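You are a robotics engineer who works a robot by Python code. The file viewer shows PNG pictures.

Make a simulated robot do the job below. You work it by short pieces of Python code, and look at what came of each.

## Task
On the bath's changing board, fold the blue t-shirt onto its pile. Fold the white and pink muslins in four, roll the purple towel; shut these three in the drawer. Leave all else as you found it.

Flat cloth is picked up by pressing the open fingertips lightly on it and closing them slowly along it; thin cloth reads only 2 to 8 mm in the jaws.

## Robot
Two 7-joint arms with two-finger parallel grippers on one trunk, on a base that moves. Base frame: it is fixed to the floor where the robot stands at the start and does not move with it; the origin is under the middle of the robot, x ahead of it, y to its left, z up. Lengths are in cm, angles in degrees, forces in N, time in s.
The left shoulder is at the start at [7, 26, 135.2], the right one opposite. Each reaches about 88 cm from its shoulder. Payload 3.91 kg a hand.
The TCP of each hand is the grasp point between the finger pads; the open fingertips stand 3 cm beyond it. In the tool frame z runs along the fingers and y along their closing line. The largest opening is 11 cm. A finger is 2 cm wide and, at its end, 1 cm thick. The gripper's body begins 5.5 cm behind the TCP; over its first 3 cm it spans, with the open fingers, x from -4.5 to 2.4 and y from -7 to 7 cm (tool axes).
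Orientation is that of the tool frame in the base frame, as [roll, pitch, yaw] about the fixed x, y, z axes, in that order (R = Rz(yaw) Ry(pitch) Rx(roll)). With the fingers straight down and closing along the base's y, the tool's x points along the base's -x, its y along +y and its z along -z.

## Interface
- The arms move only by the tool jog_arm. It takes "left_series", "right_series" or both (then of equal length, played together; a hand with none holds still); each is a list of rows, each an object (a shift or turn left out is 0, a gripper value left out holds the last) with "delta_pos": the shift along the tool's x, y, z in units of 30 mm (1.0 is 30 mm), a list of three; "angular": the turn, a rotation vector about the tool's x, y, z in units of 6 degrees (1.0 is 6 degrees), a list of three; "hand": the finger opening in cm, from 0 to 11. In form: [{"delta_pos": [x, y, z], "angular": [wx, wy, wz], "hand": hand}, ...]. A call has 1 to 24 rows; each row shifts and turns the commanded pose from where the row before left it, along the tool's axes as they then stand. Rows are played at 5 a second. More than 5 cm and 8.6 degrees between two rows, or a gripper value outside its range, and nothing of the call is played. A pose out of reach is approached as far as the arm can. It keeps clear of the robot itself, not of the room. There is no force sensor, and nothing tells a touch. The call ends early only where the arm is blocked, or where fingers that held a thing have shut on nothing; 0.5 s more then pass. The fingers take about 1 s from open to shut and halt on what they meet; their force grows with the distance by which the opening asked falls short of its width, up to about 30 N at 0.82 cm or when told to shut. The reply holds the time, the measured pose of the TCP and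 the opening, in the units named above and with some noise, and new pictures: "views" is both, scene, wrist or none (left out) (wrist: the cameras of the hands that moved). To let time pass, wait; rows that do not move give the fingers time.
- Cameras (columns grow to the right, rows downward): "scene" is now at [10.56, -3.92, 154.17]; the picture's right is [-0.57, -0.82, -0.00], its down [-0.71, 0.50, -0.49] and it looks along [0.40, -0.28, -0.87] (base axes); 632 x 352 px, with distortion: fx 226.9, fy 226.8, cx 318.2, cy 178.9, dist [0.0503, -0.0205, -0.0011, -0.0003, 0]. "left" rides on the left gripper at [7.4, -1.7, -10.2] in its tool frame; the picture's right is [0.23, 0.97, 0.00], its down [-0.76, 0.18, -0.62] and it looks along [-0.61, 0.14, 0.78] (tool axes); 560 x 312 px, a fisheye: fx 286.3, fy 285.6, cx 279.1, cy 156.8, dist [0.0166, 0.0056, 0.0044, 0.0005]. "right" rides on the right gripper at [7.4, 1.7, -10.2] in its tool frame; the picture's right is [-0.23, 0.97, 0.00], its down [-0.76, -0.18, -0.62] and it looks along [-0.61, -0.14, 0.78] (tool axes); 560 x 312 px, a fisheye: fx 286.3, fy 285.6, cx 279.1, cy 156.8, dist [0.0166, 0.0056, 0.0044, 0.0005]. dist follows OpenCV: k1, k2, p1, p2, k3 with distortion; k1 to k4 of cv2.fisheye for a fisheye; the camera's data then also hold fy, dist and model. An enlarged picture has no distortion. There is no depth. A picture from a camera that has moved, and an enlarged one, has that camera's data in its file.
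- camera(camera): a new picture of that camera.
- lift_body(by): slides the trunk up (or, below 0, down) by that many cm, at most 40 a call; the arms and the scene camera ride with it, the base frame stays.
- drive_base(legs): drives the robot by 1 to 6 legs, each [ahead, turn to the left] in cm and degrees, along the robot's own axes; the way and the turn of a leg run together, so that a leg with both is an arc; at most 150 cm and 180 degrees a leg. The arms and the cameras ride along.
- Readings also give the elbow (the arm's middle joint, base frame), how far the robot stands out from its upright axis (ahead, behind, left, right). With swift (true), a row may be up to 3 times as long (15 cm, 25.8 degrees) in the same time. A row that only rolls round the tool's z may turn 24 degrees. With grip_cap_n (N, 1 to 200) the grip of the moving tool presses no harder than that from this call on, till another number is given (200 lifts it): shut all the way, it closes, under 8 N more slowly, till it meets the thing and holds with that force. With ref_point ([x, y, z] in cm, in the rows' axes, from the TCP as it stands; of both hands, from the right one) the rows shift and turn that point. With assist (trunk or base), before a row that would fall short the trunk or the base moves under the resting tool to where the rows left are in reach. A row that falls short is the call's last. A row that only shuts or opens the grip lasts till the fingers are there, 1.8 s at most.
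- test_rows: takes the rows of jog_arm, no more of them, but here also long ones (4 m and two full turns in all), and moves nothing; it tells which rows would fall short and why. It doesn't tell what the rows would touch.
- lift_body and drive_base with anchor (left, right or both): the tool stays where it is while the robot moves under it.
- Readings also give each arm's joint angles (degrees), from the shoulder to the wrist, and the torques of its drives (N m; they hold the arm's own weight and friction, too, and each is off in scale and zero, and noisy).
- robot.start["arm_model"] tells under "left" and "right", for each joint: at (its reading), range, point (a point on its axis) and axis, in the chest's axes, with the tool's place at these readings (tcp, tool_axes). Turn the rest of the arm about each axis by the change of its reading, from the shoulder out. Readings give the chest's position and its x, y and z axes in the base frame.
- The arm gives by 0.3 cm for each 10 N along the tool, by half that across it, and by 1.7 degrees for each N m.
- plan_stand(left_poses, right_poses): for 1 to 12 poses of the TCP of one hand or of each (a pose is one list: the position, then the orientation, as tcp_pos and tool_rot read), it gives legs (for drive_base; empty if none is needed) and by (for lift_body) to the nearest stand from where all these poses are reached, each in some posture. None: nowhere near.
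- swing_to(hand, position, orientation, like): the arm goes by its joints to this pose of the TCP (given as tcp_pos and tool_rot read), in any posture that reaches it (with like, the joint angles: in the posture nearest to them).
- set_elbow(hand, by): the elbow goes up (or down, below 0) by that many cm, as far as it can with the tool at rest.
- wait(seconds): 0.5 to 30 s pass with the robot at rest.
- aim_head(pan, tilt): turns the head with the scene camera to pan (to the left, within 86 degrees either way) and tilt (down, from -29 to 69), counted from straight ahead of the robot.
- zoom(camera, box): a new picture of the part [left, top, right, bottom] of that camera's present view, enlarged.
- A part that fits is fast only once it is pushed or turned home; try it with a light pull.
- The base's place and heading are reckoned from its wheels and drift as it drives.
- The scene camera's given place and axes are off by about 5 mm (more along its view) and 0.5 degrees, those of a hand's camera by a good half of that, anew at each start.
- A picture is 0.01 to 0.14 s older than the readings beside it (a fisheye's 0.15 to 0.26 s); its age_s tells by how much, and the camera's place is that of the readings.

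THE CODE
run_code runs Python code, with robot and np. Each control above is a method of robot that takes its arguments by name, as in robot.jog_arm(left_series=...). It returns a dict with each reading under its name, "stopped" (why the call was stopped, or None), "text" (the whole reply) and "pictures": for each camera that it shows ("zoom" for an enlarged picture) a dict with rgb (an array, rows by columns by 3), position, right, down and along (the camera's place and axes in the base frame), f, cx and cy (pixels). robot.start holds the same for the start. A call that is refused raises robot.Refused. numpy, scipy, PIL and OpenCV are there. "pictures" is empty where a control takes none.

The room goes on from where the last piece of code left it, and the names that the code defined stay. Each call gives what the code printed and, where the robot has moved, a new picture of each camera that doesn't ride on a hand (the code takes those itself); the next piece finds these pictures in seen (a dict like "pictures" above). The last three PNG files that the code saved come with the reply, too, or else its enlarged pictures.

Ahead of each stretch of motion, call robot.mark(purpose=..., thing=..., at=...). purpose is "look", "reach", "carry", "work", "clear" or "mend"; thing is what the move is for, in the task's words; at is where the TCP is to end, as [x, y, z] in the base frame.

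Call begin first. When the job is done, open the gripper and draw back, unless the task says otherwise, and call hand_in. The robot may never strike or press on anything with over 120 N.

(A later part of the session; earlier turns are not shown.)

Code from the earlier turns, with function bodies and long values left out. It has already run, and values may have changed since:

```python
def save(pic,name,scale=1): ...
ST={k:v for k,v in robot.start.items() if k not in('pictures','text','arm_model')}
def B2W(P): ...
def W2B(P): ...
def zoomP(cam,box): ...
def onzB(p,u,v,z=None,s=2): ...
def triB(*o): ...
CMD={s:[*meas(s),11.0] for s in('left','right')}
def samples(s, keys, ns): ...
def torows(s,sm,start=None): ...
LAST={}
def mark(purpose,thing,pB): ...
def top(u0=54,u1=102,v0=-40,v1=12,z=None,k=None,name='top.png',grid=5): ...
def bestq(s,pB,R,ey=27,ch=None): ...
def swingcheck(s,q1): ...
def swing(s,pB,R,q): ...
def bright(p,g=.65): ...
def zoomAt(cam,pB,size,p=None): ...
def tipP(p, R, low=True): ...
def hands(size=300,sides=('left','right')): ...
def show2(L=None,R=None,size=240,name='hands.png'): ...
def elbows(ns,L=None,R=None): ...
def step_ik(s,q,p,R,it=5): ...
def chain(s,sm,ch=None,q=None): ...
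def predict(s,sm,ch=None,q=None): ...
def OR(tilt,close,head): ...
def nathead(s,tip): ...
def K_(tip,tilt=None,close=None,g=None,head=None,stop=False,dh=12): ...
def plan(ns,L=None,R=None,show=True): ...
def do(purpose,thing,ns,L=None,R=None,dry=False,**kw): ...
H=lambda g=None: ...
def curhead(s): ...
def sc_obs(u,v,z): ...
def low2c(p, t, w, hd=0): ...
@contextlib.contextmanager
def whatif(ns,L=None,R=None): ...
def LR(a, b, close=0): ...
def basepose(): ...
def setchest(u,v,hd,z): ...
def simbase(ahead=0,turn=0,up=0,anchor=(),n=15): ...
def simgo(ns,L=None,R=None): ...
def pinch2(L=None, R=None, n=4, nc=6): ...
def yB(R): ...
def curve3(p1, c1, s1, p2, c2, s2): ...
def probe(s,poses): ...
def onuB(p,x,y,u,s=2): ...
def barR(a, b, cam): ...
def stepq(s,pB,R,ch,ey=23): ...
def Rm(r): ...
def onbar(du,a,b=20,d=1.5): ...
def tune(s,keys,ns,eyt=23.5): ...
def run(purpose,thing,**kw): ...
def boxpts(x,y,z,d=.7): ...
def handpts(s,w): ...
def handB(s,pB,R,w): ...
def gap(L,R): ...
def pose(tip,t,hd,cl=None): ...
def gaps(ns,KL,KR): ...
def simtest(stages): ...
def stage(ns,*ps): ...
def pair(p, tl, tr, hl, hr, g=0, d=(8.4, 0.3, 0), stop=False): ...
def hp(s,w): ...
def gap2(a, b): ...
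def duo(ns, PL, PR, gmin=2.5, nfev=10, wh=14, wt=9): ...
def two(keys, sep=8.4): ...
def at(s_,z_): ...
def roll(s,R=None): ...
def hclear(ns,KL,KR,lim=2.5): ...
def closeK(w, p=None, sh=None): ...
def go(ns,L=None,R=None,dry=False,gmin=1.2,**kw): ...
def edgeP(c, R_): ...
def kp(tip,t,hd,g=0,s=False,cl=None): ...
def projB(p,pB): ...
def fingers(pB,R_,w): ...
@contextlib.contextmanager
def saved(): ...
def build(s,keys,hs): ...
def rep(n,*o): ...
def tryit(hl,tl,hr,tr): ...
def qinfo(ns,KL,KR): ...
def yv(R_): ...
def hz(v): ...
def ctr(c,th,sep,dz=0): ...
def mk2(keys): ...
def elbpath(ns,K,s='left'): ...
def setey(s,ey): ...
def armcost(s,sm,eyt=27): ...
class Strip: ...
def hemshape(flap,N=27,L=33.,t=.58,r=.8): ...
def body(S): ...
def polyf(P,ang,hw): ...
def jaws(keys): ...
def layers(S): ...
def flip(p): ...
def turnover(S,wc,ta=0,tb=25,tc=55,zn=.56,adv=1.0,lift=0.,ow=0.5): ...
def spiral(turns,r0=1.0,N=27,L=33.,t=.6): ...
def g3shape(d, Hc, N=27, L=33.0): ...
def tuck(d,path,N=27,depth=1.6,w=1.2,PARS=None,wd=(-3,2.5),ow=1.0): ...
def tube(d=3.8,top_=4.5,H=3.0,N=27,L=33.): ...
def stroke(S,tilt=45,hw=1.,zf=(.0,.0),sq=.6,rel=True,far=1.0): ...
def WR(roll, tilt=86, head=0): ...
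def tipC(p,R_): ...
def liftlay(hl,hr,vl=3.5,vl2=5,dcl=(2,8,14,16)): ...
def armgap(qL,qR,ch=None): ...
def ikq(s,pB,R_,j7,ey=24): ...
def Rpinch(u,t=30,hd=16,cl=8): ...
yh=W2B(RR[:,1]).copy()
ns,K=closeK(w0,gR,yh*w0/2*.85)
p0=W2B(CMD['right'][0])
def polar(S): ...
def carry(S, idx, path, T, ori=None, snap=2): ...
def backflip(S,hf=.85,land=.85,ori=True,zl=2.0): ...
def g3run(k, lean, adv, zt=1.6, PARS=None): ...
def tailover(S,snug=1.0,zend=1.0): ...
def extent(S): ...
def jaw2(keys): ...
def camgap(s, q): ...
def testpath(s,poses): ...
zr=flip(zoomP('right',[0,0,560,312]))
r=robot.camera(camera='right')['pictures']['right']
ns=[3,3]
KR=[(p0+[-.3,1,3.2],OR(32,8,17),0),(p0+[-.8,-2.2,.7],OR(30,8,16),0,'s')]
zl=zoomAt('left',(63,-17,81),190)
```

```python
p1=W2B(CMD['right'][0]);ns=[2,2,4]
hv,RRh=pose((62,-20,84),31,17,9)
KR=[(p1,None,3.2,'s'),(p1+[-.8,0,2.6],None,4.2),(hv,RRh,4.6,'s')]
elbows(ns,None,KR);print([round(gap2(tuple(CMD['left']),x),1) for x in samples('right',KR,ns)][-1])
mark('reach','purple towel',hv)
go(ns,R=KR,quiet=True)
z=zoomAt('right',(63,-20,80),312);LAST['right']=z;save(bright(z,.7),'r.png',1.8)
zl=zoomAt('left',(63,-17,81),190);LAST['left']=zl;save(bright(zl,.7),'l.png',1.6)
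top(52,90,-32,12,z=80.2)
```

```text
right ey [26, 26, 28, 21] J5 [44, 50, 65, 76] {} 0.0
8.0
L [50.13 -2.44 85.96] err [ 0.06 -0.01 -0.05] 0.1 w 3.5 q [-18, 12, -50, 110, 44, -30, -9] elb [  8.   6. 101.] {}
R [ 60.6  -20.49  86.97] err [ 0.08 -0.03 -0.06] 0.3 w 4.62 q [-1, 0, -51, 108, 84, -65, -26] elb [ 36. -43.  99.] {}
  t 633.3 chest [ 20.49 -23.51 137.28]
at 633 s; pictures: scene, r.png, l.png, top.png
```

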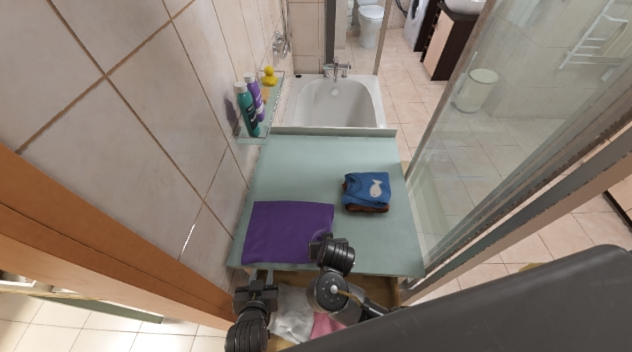

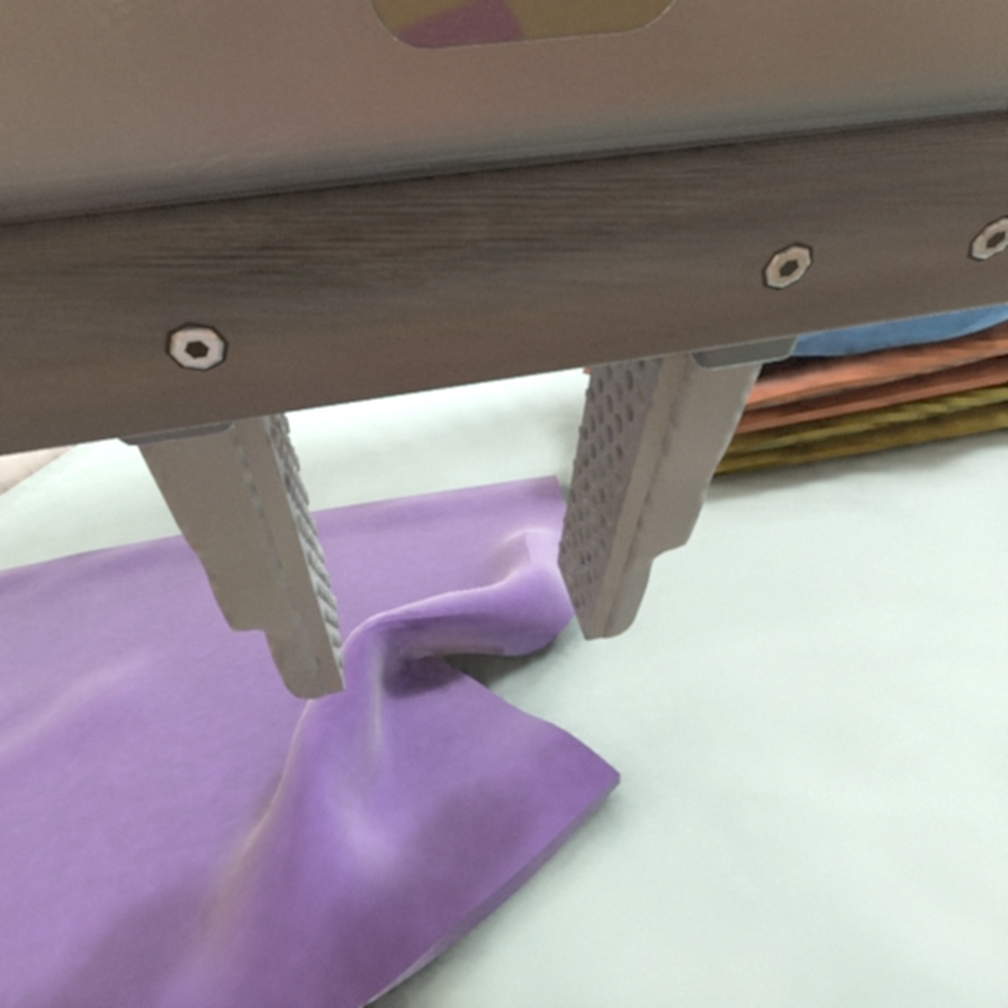

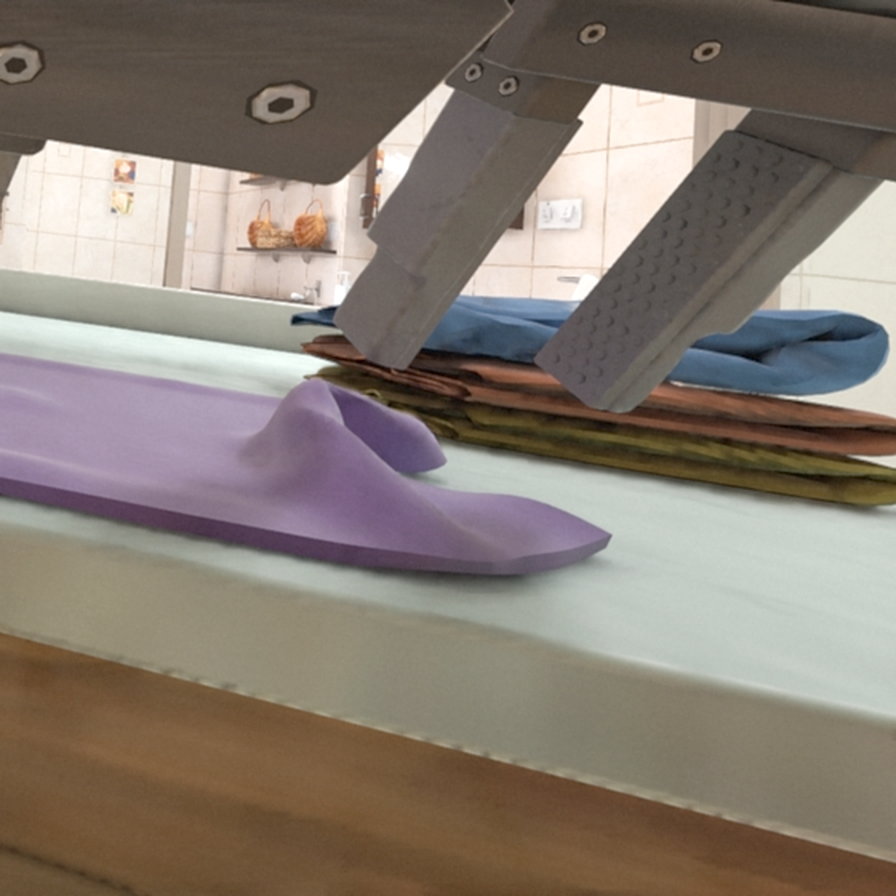

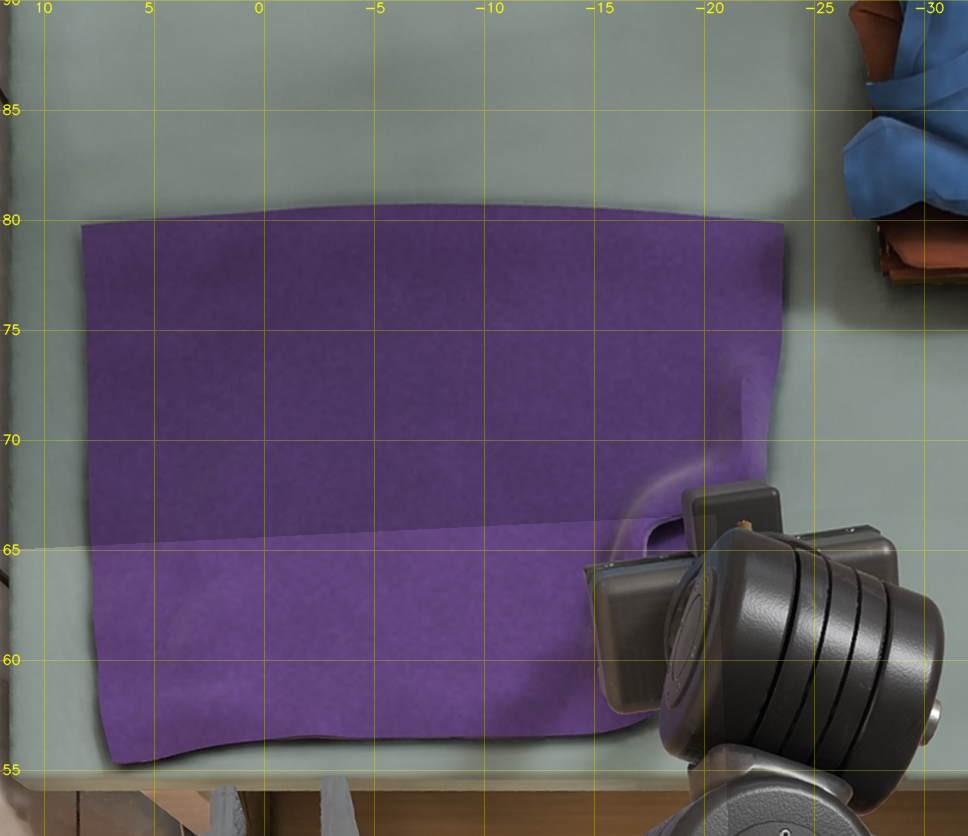

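```python
z=LAST['right']
C=onzB(z,620,776,80.3,1.8);A=onzB(z,545,722,80.3,1.8);A2=onzB(z,470,680,80.3,1.8);Bq=onzB(z,480,905,80.3,1.8);B2=onzB(z,380,992,80.3,1.8)
print(C,A,A2,Bq,B2,[round(np.degrees(np.arctan2(*(x-C)[[1,0]]))) for x in (A,A2,Bq,B2)])
print(triB((z,620,776,1.8),(LAST['left'],610,537,1.6)))
```

```text
[ 61.48 -22.77  80.3 ] [ 63.57 -21.4   80.3 ] [ 65.73 -19.62  80.3 ] [ 58.9  -19.62  80.3 ] [ 57.55 -17.85  80.3 ] [33, 37, 129, 129]
(array([ 61.42, -22.73,  80.41]), array([0.05, 0.05]))
at 633 s; pictures: none, as the robot has not moved
```

```python
w0=4.5;RR=OR(33,37,45);e35=np.array([np.cos(np.radians(35)),np.sin(np.radians(35)),0]);n35=np.array([-e35[1],e35[0],0])
c=np.array([61.45,-22.75,80.2])+e35*1.9+n35*(w0/2-.45);gR=edgeP(c,RR);gR=gR+[0,0,80.38-fingers(gR,RR,w0)[0][2]];print(gR,fingers(gR,RR,w0))
ns=[3,2];KR=[(gR+[-.3,-.2,1.5],RR,w0),(gR,RR,w0,'s')]
elbows(ns,None,KR)
with whatif(ns,None,KR):
    print(np.round(ST['right_joint angles']))
    n3=[3,3,3,2];K3=[kp((60,-19,85.5),32,45,cl=30),kp((58.5,-13,87.5),30,48,cl=18),kp((58,-7,85),28,52,cl=5),kp((58,-4.5,81.6),27,54,cl=0,s=True)]
    elbows(n3,None,K3);qinfo(n3,None,K3);print([round(gap2(tuple(CMD['left']),x),1) for x in samples('right',K3,n3)])
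```

```text
[ 61.44 -20.9   83.21] [[60.58, -18.42, 80.38], [63.36, -21.95, 80.04]]
right ey [28, 29, 29] J5 [61, -3, -3] {} 0.01
[-11.   6. -24. 108.  -3. -62.  10.]
right ey [29, 29, 31, 27, 21, 20] J5 [0, 15, 39, 46, 42, 24] {} 0.01
   right J6 [-65, -73, -79, -80, -75, -71] J4 [111, 118, 117, 111, 102, 93]
[np.float64(8.0), np.float64(8.0), np.float64(8.0), np.float64(7.3), np.float64(6.3), np.float64(5.8), np.float64(3.2), np.float64(1.3), np.float64(0.6), np.float64(0.0), np.float64(0.2)]
at 633 s; pictures: none, as the robot has not moved
```

```python
ns=[4,2];KR=[(gR+[-.3,-.2,1.5],RR,w0),(gR,RR,w0,'s')]
mark('reach','purple towel',gR)
go(ns,R=KR,quiet=True)
yh=W2B(RR[:,1]).copy();yh[2]*=.6
ns,K=closeK(w0,gR,yh*w0/2*.85)
go(ns,R=K,quiet=True)
hands(260,('right',))
```

```text
Traceback (most recent call last):
  File "code362", line 3, in <module>
    go(ns,R=KR,quiet=True)
    ~~^^^^^^^^^^^^^^^^^^^^
  File "code185", line 8, in go
    return _go(ns,L=L,R=R,dry=dry,**kw)
  File "code17", line 75, in go
    return play(SM,dry,**kw)
  File "code28", line 35, in play
    r=upd(robot.jog_arm(**{s+'_series':rows[s][i:i+24] for s in rows},**kw));LAST['r']=r
          ~~~~~~~~~~~~~^^^^^^^^^^^^^^^^^^^^^^^^^^^^^^^^^^^^^^^^^^^^^^^^^^^^
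Refused: row 2 steps farther than a row can; nothing moved
at 633 s; pictures: scene
```

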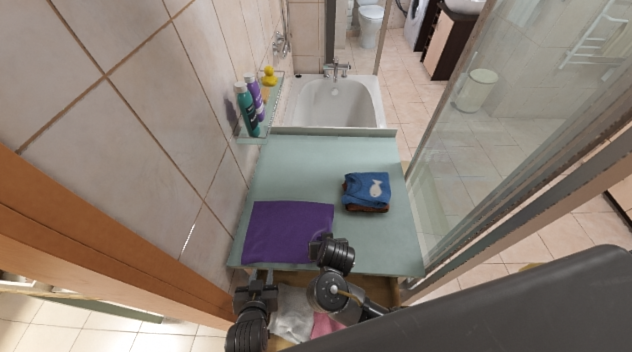

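```python
ns=[6,2];KR=[(gR+[-.3,-.2,1.5],RR,w0),(gR,RR,w0,'s')]
go(ns,R=KR,quiet=True)
yh=W2B(RR[:,1]).copy();yh[2]*=.6
ns,K=closeK(w0,gR,yh*w0/2*.85)
go(ns,R=K,quiet=True)
hands(260,('right',))
```

```text
L [50.08 -2.41 85.98] err [ 0.01  0.01 -0.03] 0.0 w 3.5 q [-18, 12, -50, 110, 44, -30, -9] elb [  8.   6. 101.] {}
R [ 61.49 -20.87  83.28] err [0.06 0.03 0.07] 0.2 w 4.62 q [-12, 3, -21, 108, -3, -62, 5] elb [ 31. -48. 100.] {}
  t 635.2 chest [ 20.38 -23.45 137.3 ]
L [50.08 -2.42 85.97] err [ 0.01  0.   -0.04] 0.1 w 3.5 q [-18, 12, -50, 110, 44, -30, -9] elb [  8.   6. 101.] {}
R [ 60.31 -19.44  83.32] err [ 0.05 -0.03  0.02] 0.4 w 0.69 q [-12, 3, -26, 107, 5, -61, 2] elb [ 30. -48. 100.] {}
  t 636.7 chest [ 20.39 -23.46 137.3 ]
at 637 s; pictures: scene, hands.png
```

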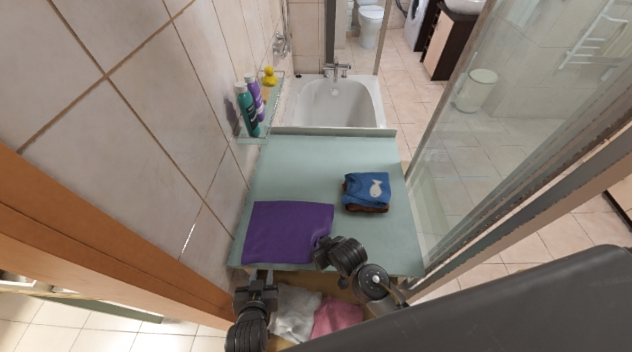

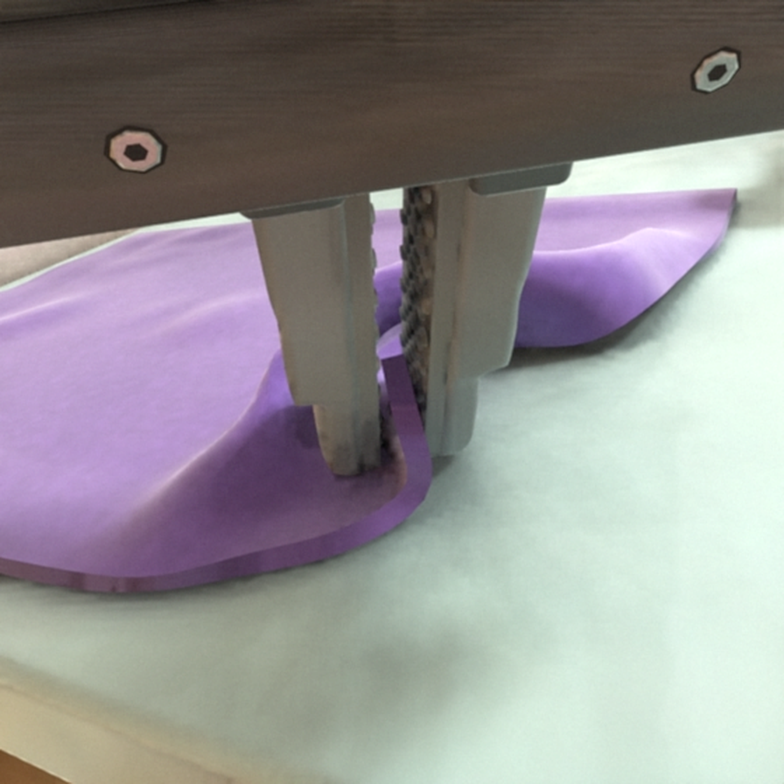

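```python
n3=[3,3,3,2];K3=[kp((58.5,-20,83),33,46,cl=27),kp((57.8,-16.5,86),32,49,cl=16),kp((57.6,-11.5,84.5),30,53,cl=6),kp((57.6,-9.3,81.8),29,55,cl=2,s=True)]
elbows(n3,None,K3);qinfo(n3,None,K3);print([round(float(gap2(tuple(CMD['left']),x)),1) for x in samples('right',K3,n3)])
go(n3,R=K3,dry=True)
```

```text
right ey [27, 26, 24, 23, 20, 20] J5 [5, 7, 21, 34, 35, 23] {} 0.01
   right J6 [-63, -65, -71, -73, -71, -69] J4 [110, 116, 119, 116, 109, 102]
[8.0, 8.0, 8.0, 7.7, 6.8, 6.1, 5.5, 4.5, 2.5, 1.0, 0.2]
hand gap [8.0, 8.0, 8.0, 7.7, 6.8, 6.1, 5.5, 4.5, 2.5, 1.0, 0.2]
rows 11 max step 2.1 cm 4.0 deg
  right q [-8, -7, -36, 102, 23, -69, 26] ikerr 0.01 dq 10 maxJ5 36 elb [ 31. -41. 100.] {}
  test: every row is in reach
at 637 s; pictures: scene
```

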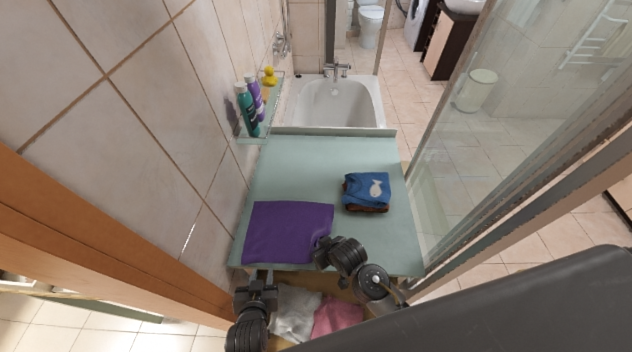

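```python
K3=[kp((58.5,-20,83),33,48,cl=30),kp((57.8,-16.5,86),33,54,cl=22),kp((57.6,-11.5,84.5),32,61,cl=15),kp((57.6,-9.3,81.8),32,64,cl=12,s=True)]
pl=W2B(CMD['left'][0]);KL=[(pl+[-.6,.3,0],None,None),(pl+[-1.5,.8,0],None,None),(pl+[-2.3,1.2,0],None,None),(pl+[-2.5,1.3,0],None,None)]
elbows(n3,KL,K3);print(gaps(n3,KL,K3));hclear(n3,KL,K3,3)
g=np.array(gaps(n3,KL,K3))
if g.min()>2.5:
    mark('work','purple towel',K3[-1][0]);go(n3,L=KL,R=K3,quiet=True)
    hands(310);top(52,90,-32,12,z=80.2)
```

```text
left ey [32, 32, 33, 34, 34, 34] J5 [44, 44, 44, 44, 44, 44] {} 0.0
right ey [27, 26, 23, 21, 20, 20] J5 [4, 0, 0, 3, 0, -5] {} 0.0
[8.7, 8.8, 7.7, 6.6, 4.9]
 hand clear {}
L [47.61 -1.12 85.97] err [ 0.04  0.   -0.04] 0.1 w 3.5 q [-21, 16, -50, 112, 44, -29, -8] elb [  6.   8. 102.] {}
R [ 56.96 -10.71  84.56] err [ 0.06  0.02 -0.08] 0.3 w 0.39 q [-10, -8, -25, 103, -4, -67, 32] elb [ 30. -41. 100.] {}
  t 639.4 chest [ 20.42 -23.48 137.29]
at 639 s; pictures: scene, hands.png, top.png
```

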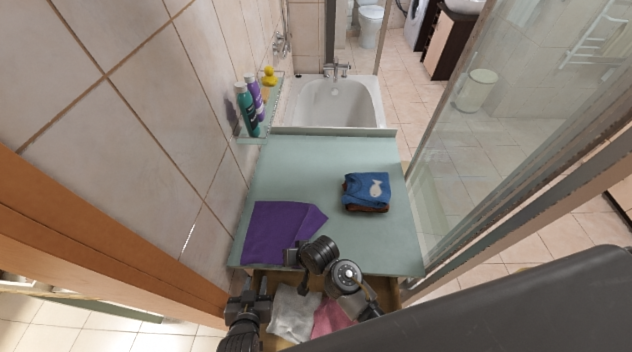

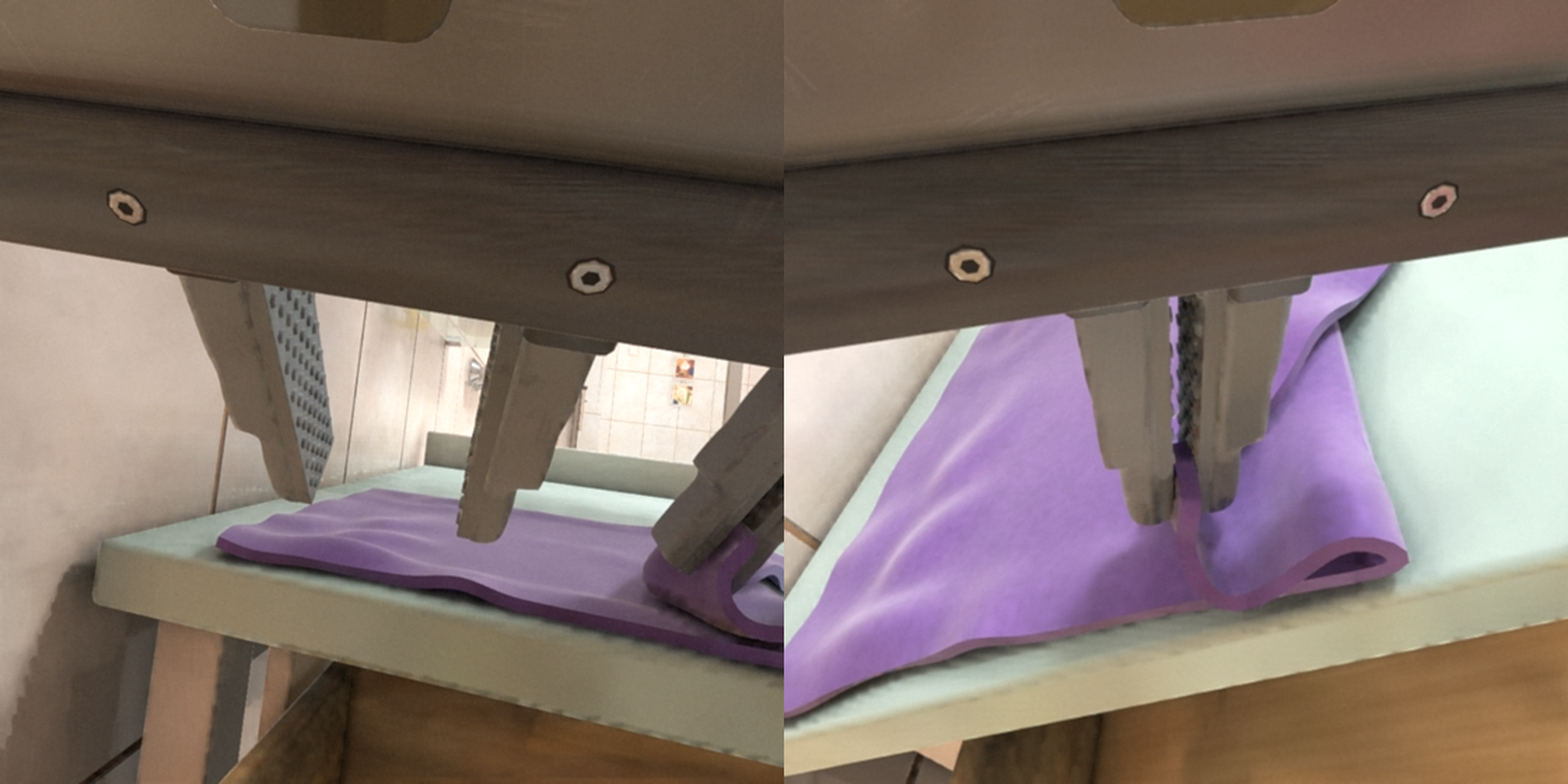

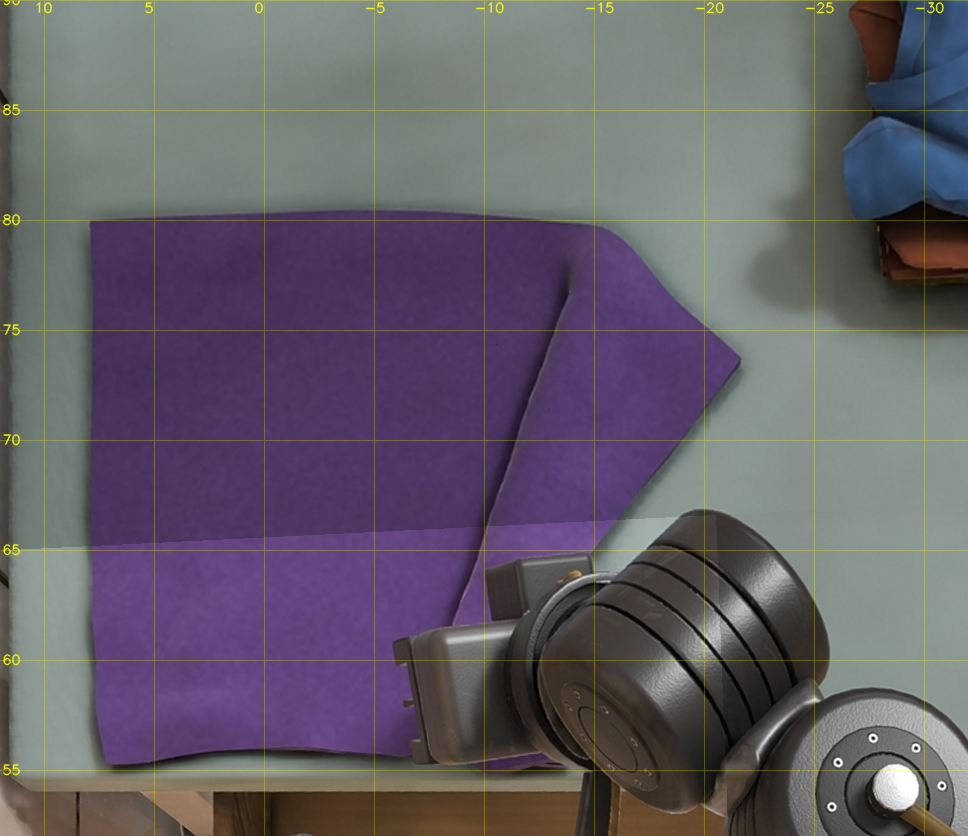

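```python
p1=W2B(CMD['right'][0]);ns=[2,2,3,4]
RR=OR(33,45,52);hv=tipP((70.5,-19.5,83.5),RR)
KR=[(p1+[0,.3,.2],None,2.2,'s'),(p1+[.5,2.2,1.3],None,2.6),kp((62.5,-10,86.5),33,60,3.5,cl=25),(hv,RR,4.6,'s')]
elbows(ns,None,KR);print([round(float(gap2(tuple(CMD['left']),x)),1) for x in samples('right',KR,ns)]);hclear(ns,None,KR,3)
go(ns,R=KR,dry=True)
```

```text
right ey [20, 20, 20, 20, 20, 23] J5 [-4, -2, -3, -16, -33, -41] {} 0.01
[4.0, 3.9, 3.0, 2.3, 3.6, 6.0, 8.0, 8.0, 8.0, 8.0, 8.0]
 hand clear {}
rows 11 max step 4.2 cm 7.2 deg
  right q [-1, -5, 2, 102, -41, -69, 13] ikerr 0.01 dq 9 maxJ5 41 elb [ 37. -42. 100.] {}
  test: every row is in reach
at 639 s; pictures: scene
```

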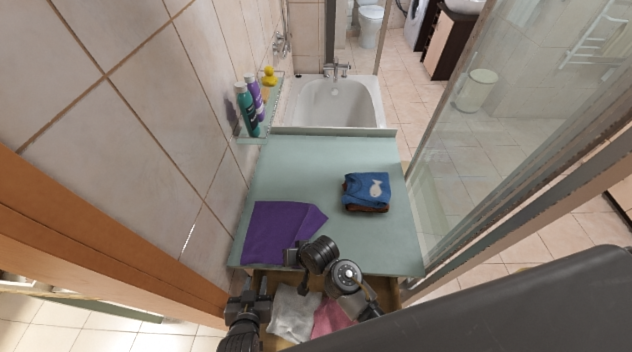

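```python
ns=[2,2,2]
KR=[(p1+[0,.3,.2],None,2.2,'s'),kp((58.2,-7.3,83),33,68,3,cl=18),kp((59.5,-8,86),35,68,4.6,cl=22,s=True)]
elbows(ns,None,KR);print([round(float(gap2(tuple(CMD['left']),x)),1) for x in samples('right',KR,ns)])
mark('clear','purple towel',KR[-1][0]);go(ns,R=KR,quiet=True)
q,e=bestq('right',hv,RR,ey=26.5);swingcheck('right',q)
zl=zoomAt('left',(60,-11,81),230);LAST['left']=zl;save(bright(zl,.7),'l.png',1.6)
mark('reach','purple towel',hv);swing('right',hv,RR,q)
z=zoomAt('right',(72,-19,80),312);LAST['right']=z;save(bright(z,.7),'r.png',1.8)
top(52,90,-32,12,z=80.6)
```

```text
right ey [20, 20, 20] J5 [-4, -8, -23] {} 0.0
[4.0, 3.9, 3.6, 3.7, 5.1, 6.2]
L [47.6  -1.09 85.96] err [ 0.03  0.03 -0.05] 0.1 w 3.5 q [-21, 16, -50, 112, 44, -29, -8] elb [  6.   8. 102.] {}
R [58.92 -9.61 88.74] err [ 0.07 -0.02 -0.08] 0.3 w 4.62 q [-6, -8, -19, 106, -29, -72, 42] elb [ 33. -40. 100.] {}
  t 641.0 chest [ 20.41 -23.46 137.28]
right q [  0.   1.  -4. 102. -44. -66.  24.] elb [ 39. -45.  99.] {'board': (3.2, 17, np.float64(0.4)), 'pile': (0.6, 17, np.float64(1.0))} path [[59.0, -10.0, 89.0], [61.0, -12.0, 88.0], [63.0, -14.0, 87.0], [65.0, -16.0, 87.0], [67.0, -18.0, 87.0], [69.0, -21.0, 86.0]]
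L [47.56 -1.03 85.97] err [-0.02  0.09 -0.04] 0.0 w 3.5 q [-21, 16, -50, 112, 44, -29, -8] elb [  6.   8. 102.] {}
R [ 69.48 -20.77  86.51] err [-0.01  0.02  0.01] 0.3 w 4.62 q [1, 1, -4, 102, -44, -66, 25] elb [ 39. -45. 100.] {}
  t 642.0 chest [ 20.32 -23.37 137.26]
at 642 s; pictures: scene, l.png, r.png, top.png
```

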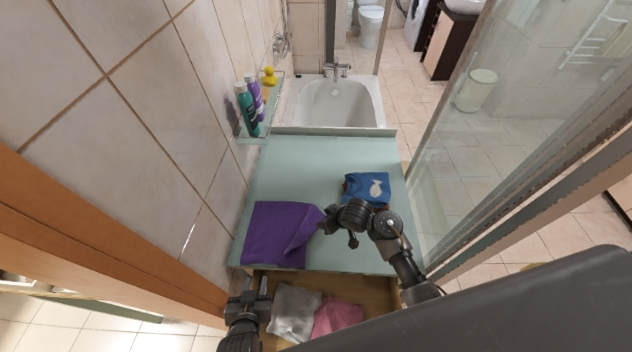

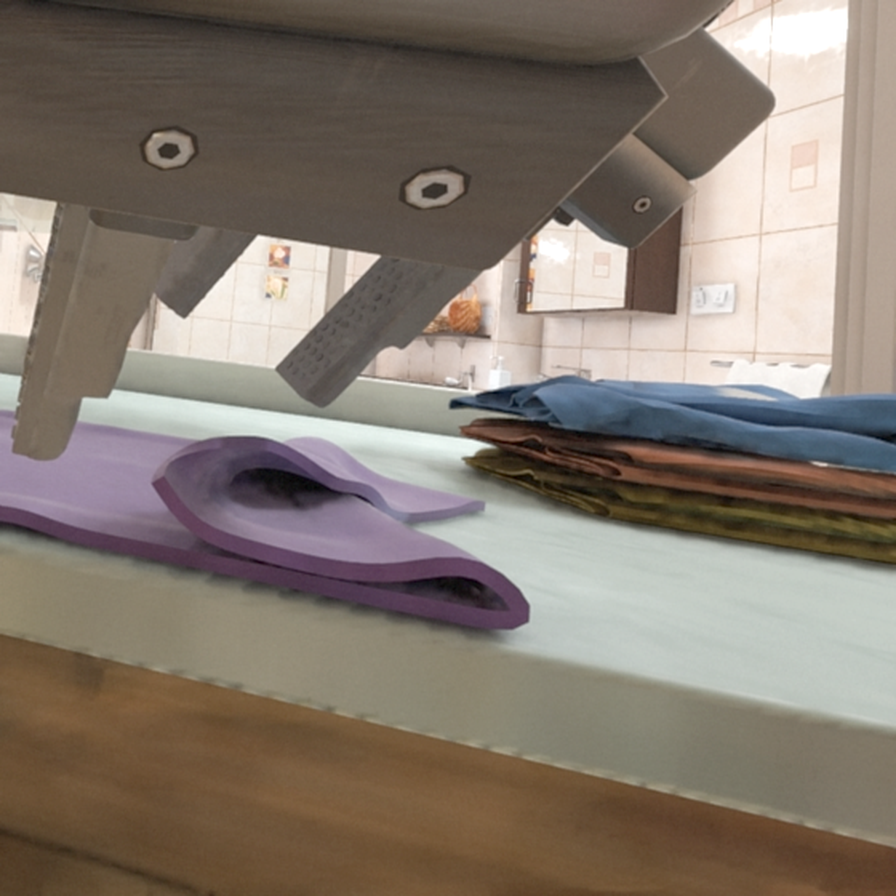

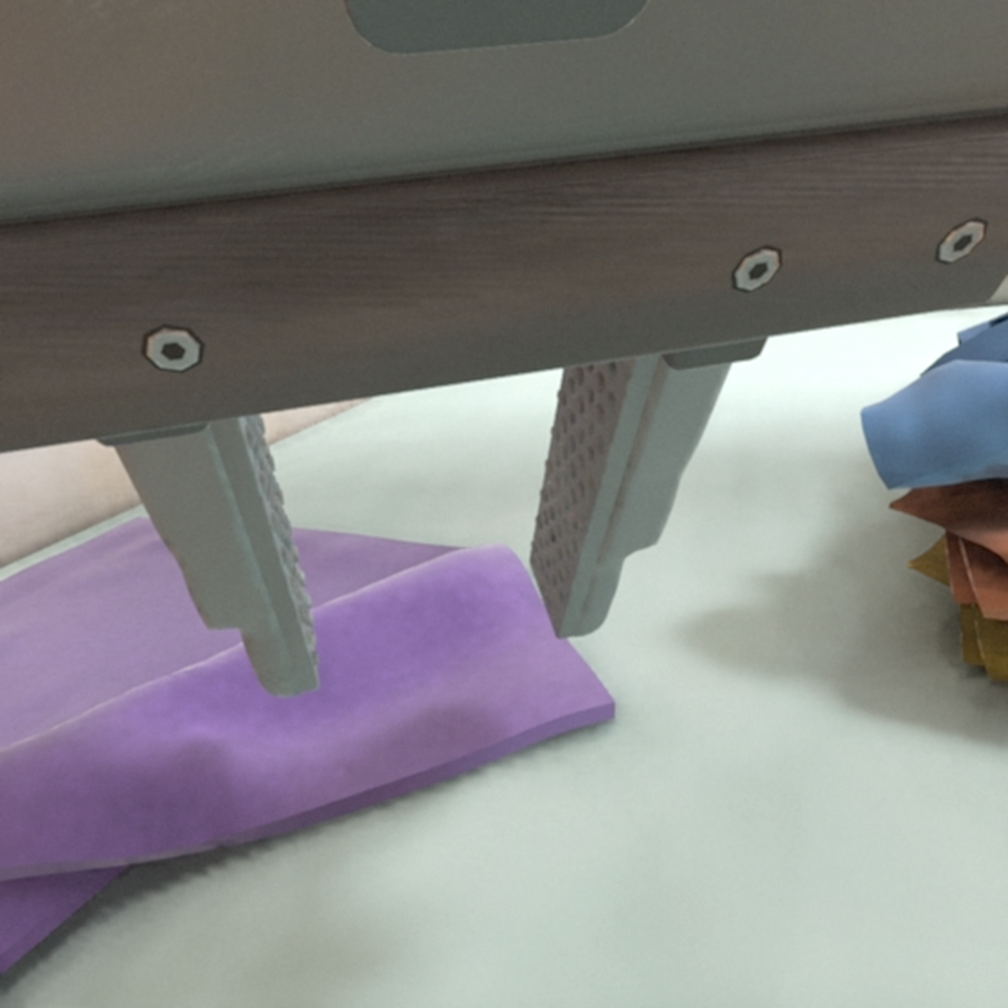

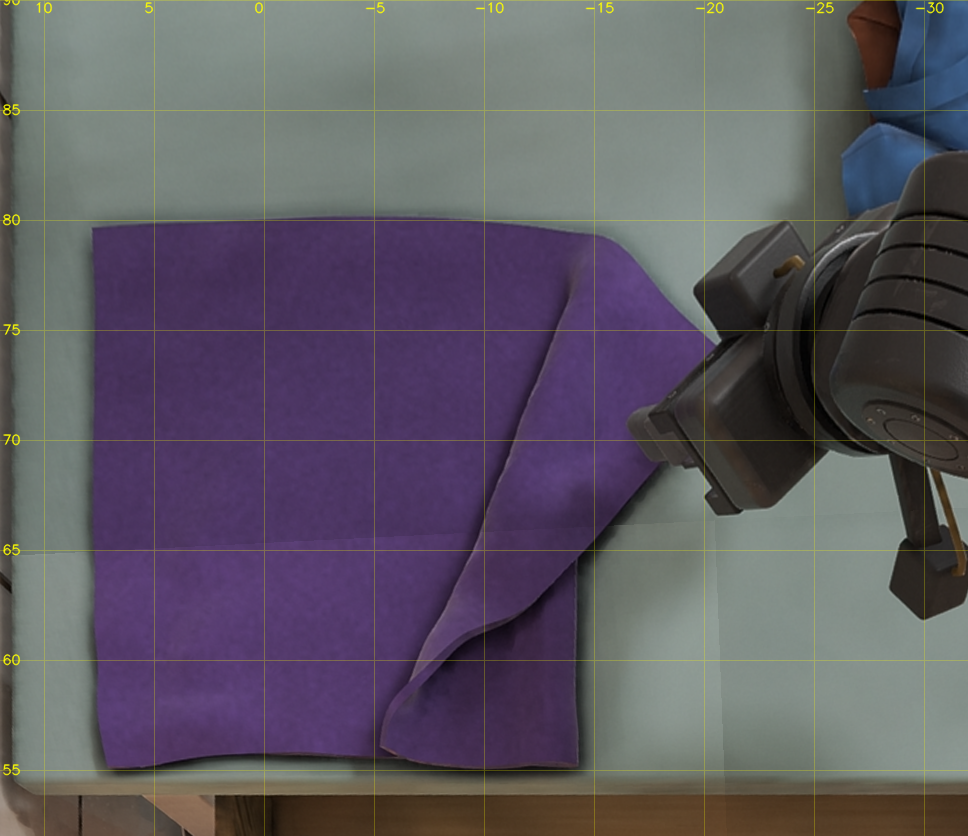

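```python
z=LAST['right']
C=onzB(z,614,703,80.3,1.8);A=onzB(z,570,638,80.3,1.8);Bq=onzB(z,480,748,80.4,1.8);B2=onzB(z,330,805,80.7,1.8)
print(C,A,Bq,B2,[round(np.degrees(np.arctan2(*(x-C)[[1,0]]))) for x in (A,Bq,B2)])
w0=4.5;RR=OR(33,45,53);e_=np.array([np.cos(np.radians(44)),np.sin(np.radians(44)),0]);n_=np.array([-e_[1],e_[0],0])
c=np.array([C[0],C[1],80.2])+e_*1.5+n_*(w0/2-.45);gR=edgeP(c,RR);gR=gR+[0,0,80.38-fingers(gR,RR,w0)[0][2]];print(gR,fingers(gR,RR,w0))
ns=[3,2];KR=[(gR+[-.3,-.2,1.4],RR,w0),(gR,RR,w0,'s')];elbows(ns,None,KR);hclear(ns,None,KR,4)
show2(R=(gR,RR,w0),size=280)
```

```text
[ 73.73 -21.72  80.3 ] [ 75.96 -19.53  80.3 ] [ 71.04 -19.64  80.4 ] [ 68.03 -17.84  80.7 ] [45, 142, 146]
[ 73.12 -20.17  83.21] [[71.94, -17.84, 80.38], [75.18, -20.94, 80.04]]
right ey [27, 27, 28] J5 [-44, -41, -37] {'pile': (-0.2, 14)} 0.0
 hand clear {('right', 'pile'): (0.0, 3), ('right', 'board'): (3.1, 4)}
at 642 s; pictures: hands.png
```

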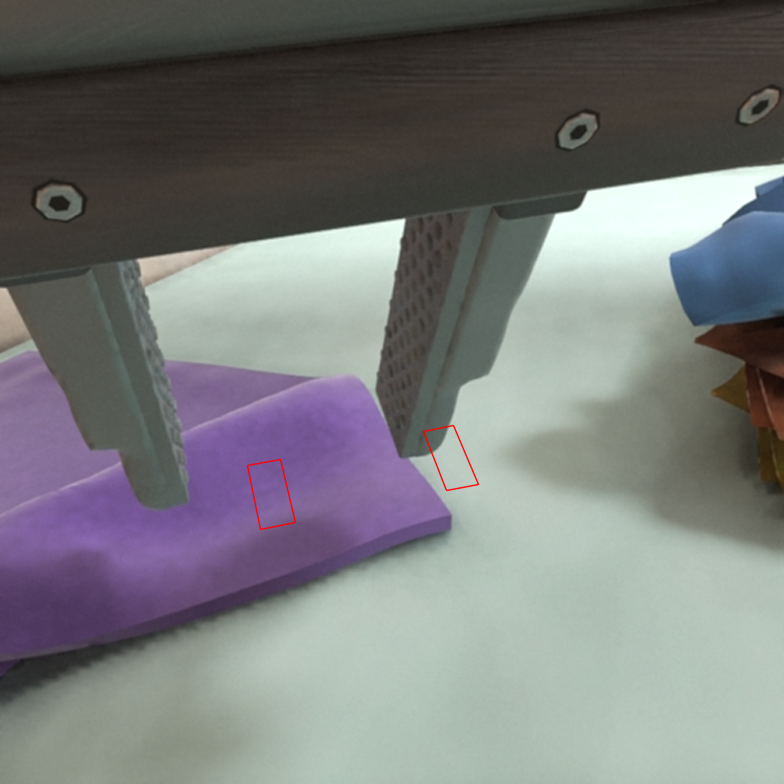

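```python
gR=gR-e_*.2
ns=[3,2];KR=[(gR+[-.3,-.2,1.4],RR,w0),(gR,RR,w0,'s')]
go(ns,R=KR,quiet=True)
yh=W2B(RR[:,1]).copy();yh[2]*=.6
ns,K=closeK(w0,gR,yh*w0/2*.85)
go(ns,R=K,quiet=True)
hands(260,('right',))
n3=[3,3,3,2];K3=[kp((73.5,-17.5,85),34,51,cl=45),kp((75.8,-13,88.5),34,50,cl=48),kp((76.6,-8.5,85.5),34,50,cl=54),kp((76.4,-6.3,82),34,50,cl=58,s=True)]
elbows(n3,None,K3);qinfo(n3,None,K3);hclear(n3,None,K3,3)
```

```text
L [47.59 -1.11 85.99] err [ 0.01  0.02 -0.02] 0.1 w 3.5 q [-21, 16, -50, 112, 44, -29, -8] elb [  5.   8. 102.] {}
R [ 72.99 -20.37  83.27] err [ 0.01 -0.07  0.06] 0.2 w 4.62 q [5, 4, -7, 91, -37, -60, 20] elb [ 42. -46. 100.] {'pile': (-0.0, 14)}
  t 643.3 chest [ 20.38 -23.48 137.28]
L [47.59 -1.1  85.99] err [ 0.01  0.03 -0.02] 0.0 w 3.5 q [-21, 16, -50, 112, 44, -29, -8] elb [  5.   8. 102.] {}
R [ 71.6  -18.99  83.32] err [-0.    0.    0.02] 0.3 w 0.44 q [4, 3, -10, 92, -33, -60, 19] elb [ 41. -45. 100.] {'pile': (1.3, 14)}
  t 644.9 chest [ 20.38 -23.45 137.27]
right ey [27, 26, 24, 25, 26, 26] J5 [-36, -43, -45, -37, -28, -20] {'pile': (2.0, 14)} 0.0
   right J6 [-62, -67, -72, -70, -64, -57] J4 [94, 99, 98, 93, 85, 76]
 hand clear {('right', 'pile'): (1.3, 0)}
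at 645 s; pictures: scene, hands.png
```

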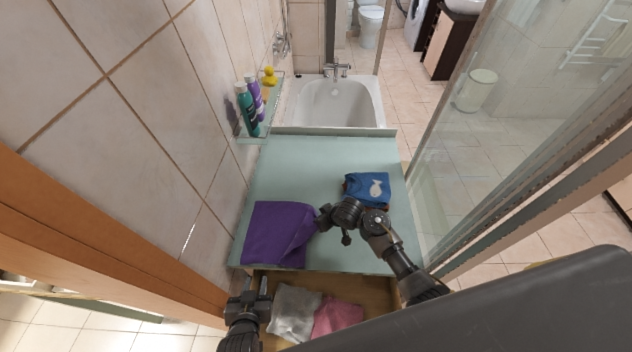

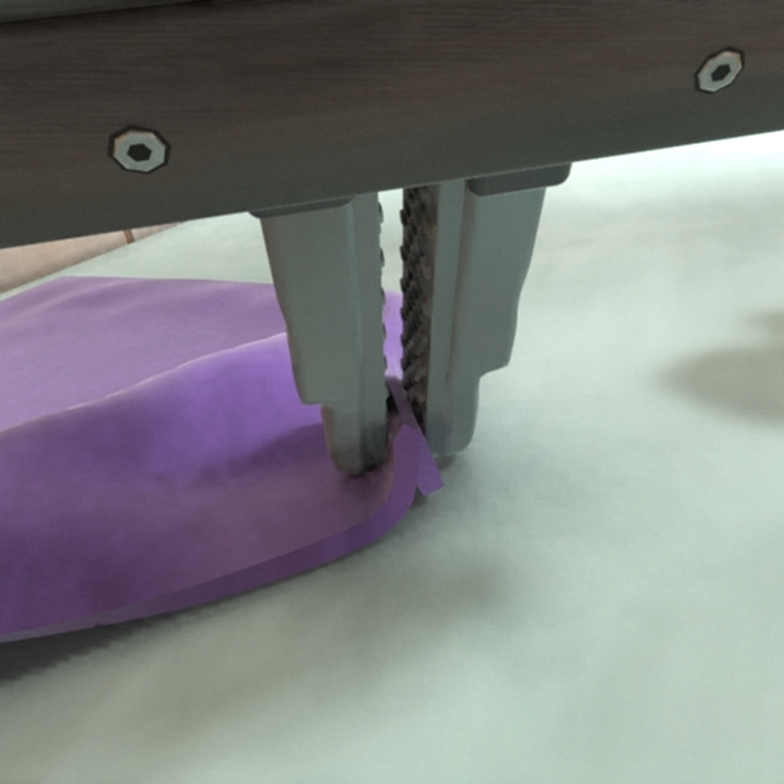

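```python
n3=[3,3,3,2];K3=[kp((73.5,-17.5,85),34,51,cl=40),kp((75.8,-13,88.3),33,49,cl=27),kp((76.8,-8.3,85.5),31,47,cl=14),kp((76.8,-6.2,82.2),30,46,cl=8,s=True)]
elbows(n3,None,K3);qinfo(n3,None,K3)
mark('work','purple towel',K3[-1][0]);go(n3,R=K3,quiet=True)
p1=W2B(CMD['right'][0]);ns=[2,2,2]
KR=[(p1+[0,.2,.3],None,2.4,'s'),(p1+[1.2,1.6,1.5],None,3),(p1+[0,1,5.5],None,4,'s')]
elbows(ns,None,KR)
mark('clear','purple towel',KR[-1][0]);go(ns,R=KR,quiet=True)
zl=zoomAt('left',(62,-9,81),250);LAST['left']=zl;save(bright(zl,.7),'l.png',1.6)
z=flip(zoomP('right',[0,0,560,312]));LAST['right']=z;save(bright(z,.7),'r.png',1.6)
```

```text
right ey [27, 25, 22, 22, 22, 21] J5 [-36, -42, -38, -26, -15, -7] {'pile': (2.0, 14)} 0.0
   right J6 [-62, -68, -73, -74, -70, -64] J4 [94, 99, 98, 93, 84, 75]
L [47.59 -1.08 85.98] err [ 0.01  0.05 -0.03] 0.0 w 3.5 q [-21, 16, -50, 112, 44, -29, -8] elb [  5.   8. 102.] {}
R [75.77 -7.3  85.18] err [ 0.01 -0.02  0.03] 0.5 w 0.39 q [18, -6, -25, 75, -7, -64, 43] elb [ 47. -36. 102.] {}
  t 647.4 chest [ 20.4  -23.43 137.27]
right ey [21, 20, 20] J5 [-7, -7, -7] {} 0.0
L [47.61 -1.08 85.97] err [ 0.04  0.05 -0.04] 0.0 w 3.5 q [-21, 16, -50, 112, 44, -29, -8] elb [  5.   8. 102.] {}
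R [75.75 -6.32 90.59] err [-0.01 -0.04 -0.06] 0.3 w 4.05 q [19, -8, -24, 83, -7, -73, 43] elb [ 48. -35. 103.] {}
  t 649.6 chest [ 20.43 -23.44 137.27]
at 650 s; pictures: scene, l.png, r.png
```

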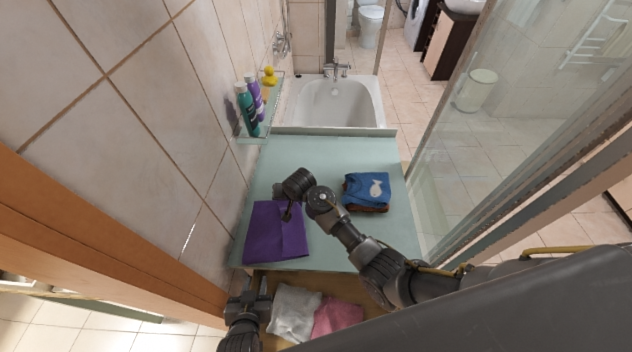

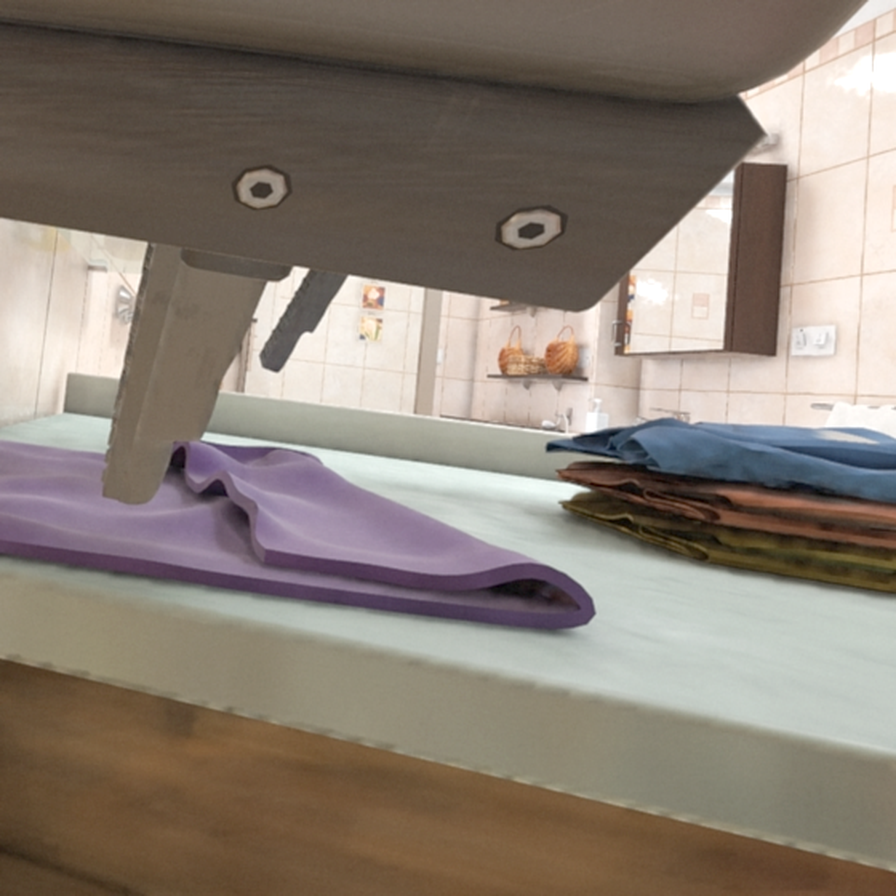

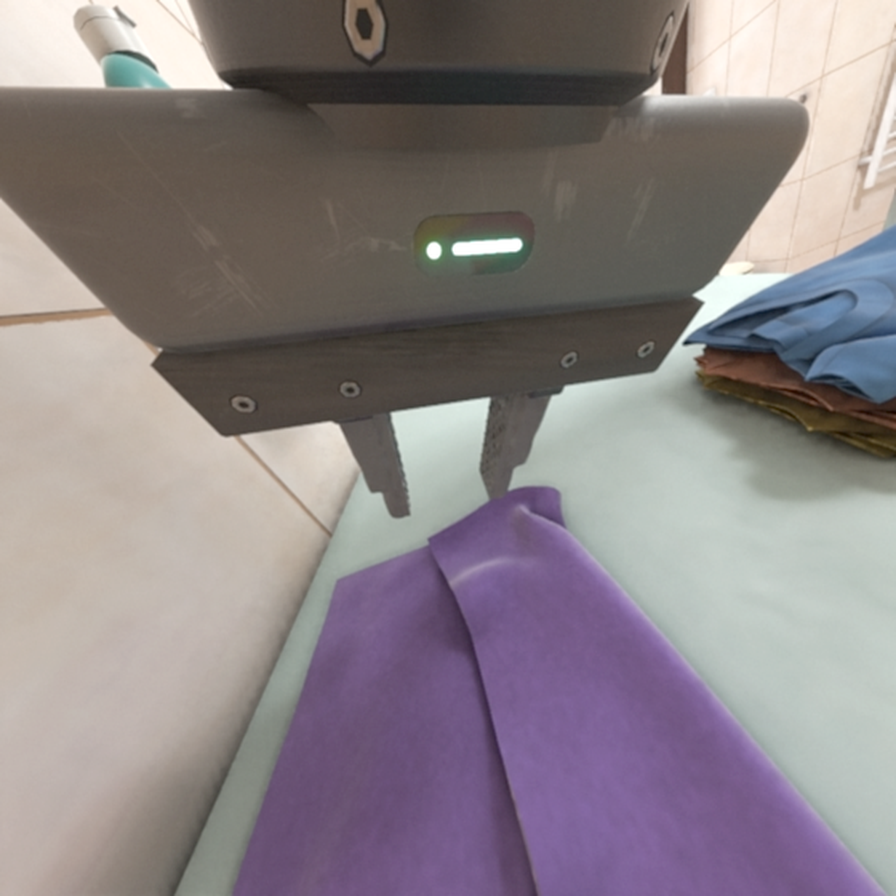

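```python
top(52,90,-25,12,z=80.8)
zl=LAST['left']
print('flap corner',[onzB(zl,263,548,z_,1.6).round(2).tolist() for z_ in (80.8,81.0,81.3)])
```

```text
flap corner [[59.22, -6.59, 80.8], [58.28, -6.5, 81.0], [56.87, -6.36, 81.3]]
at 650 s; pictures: top.png
```

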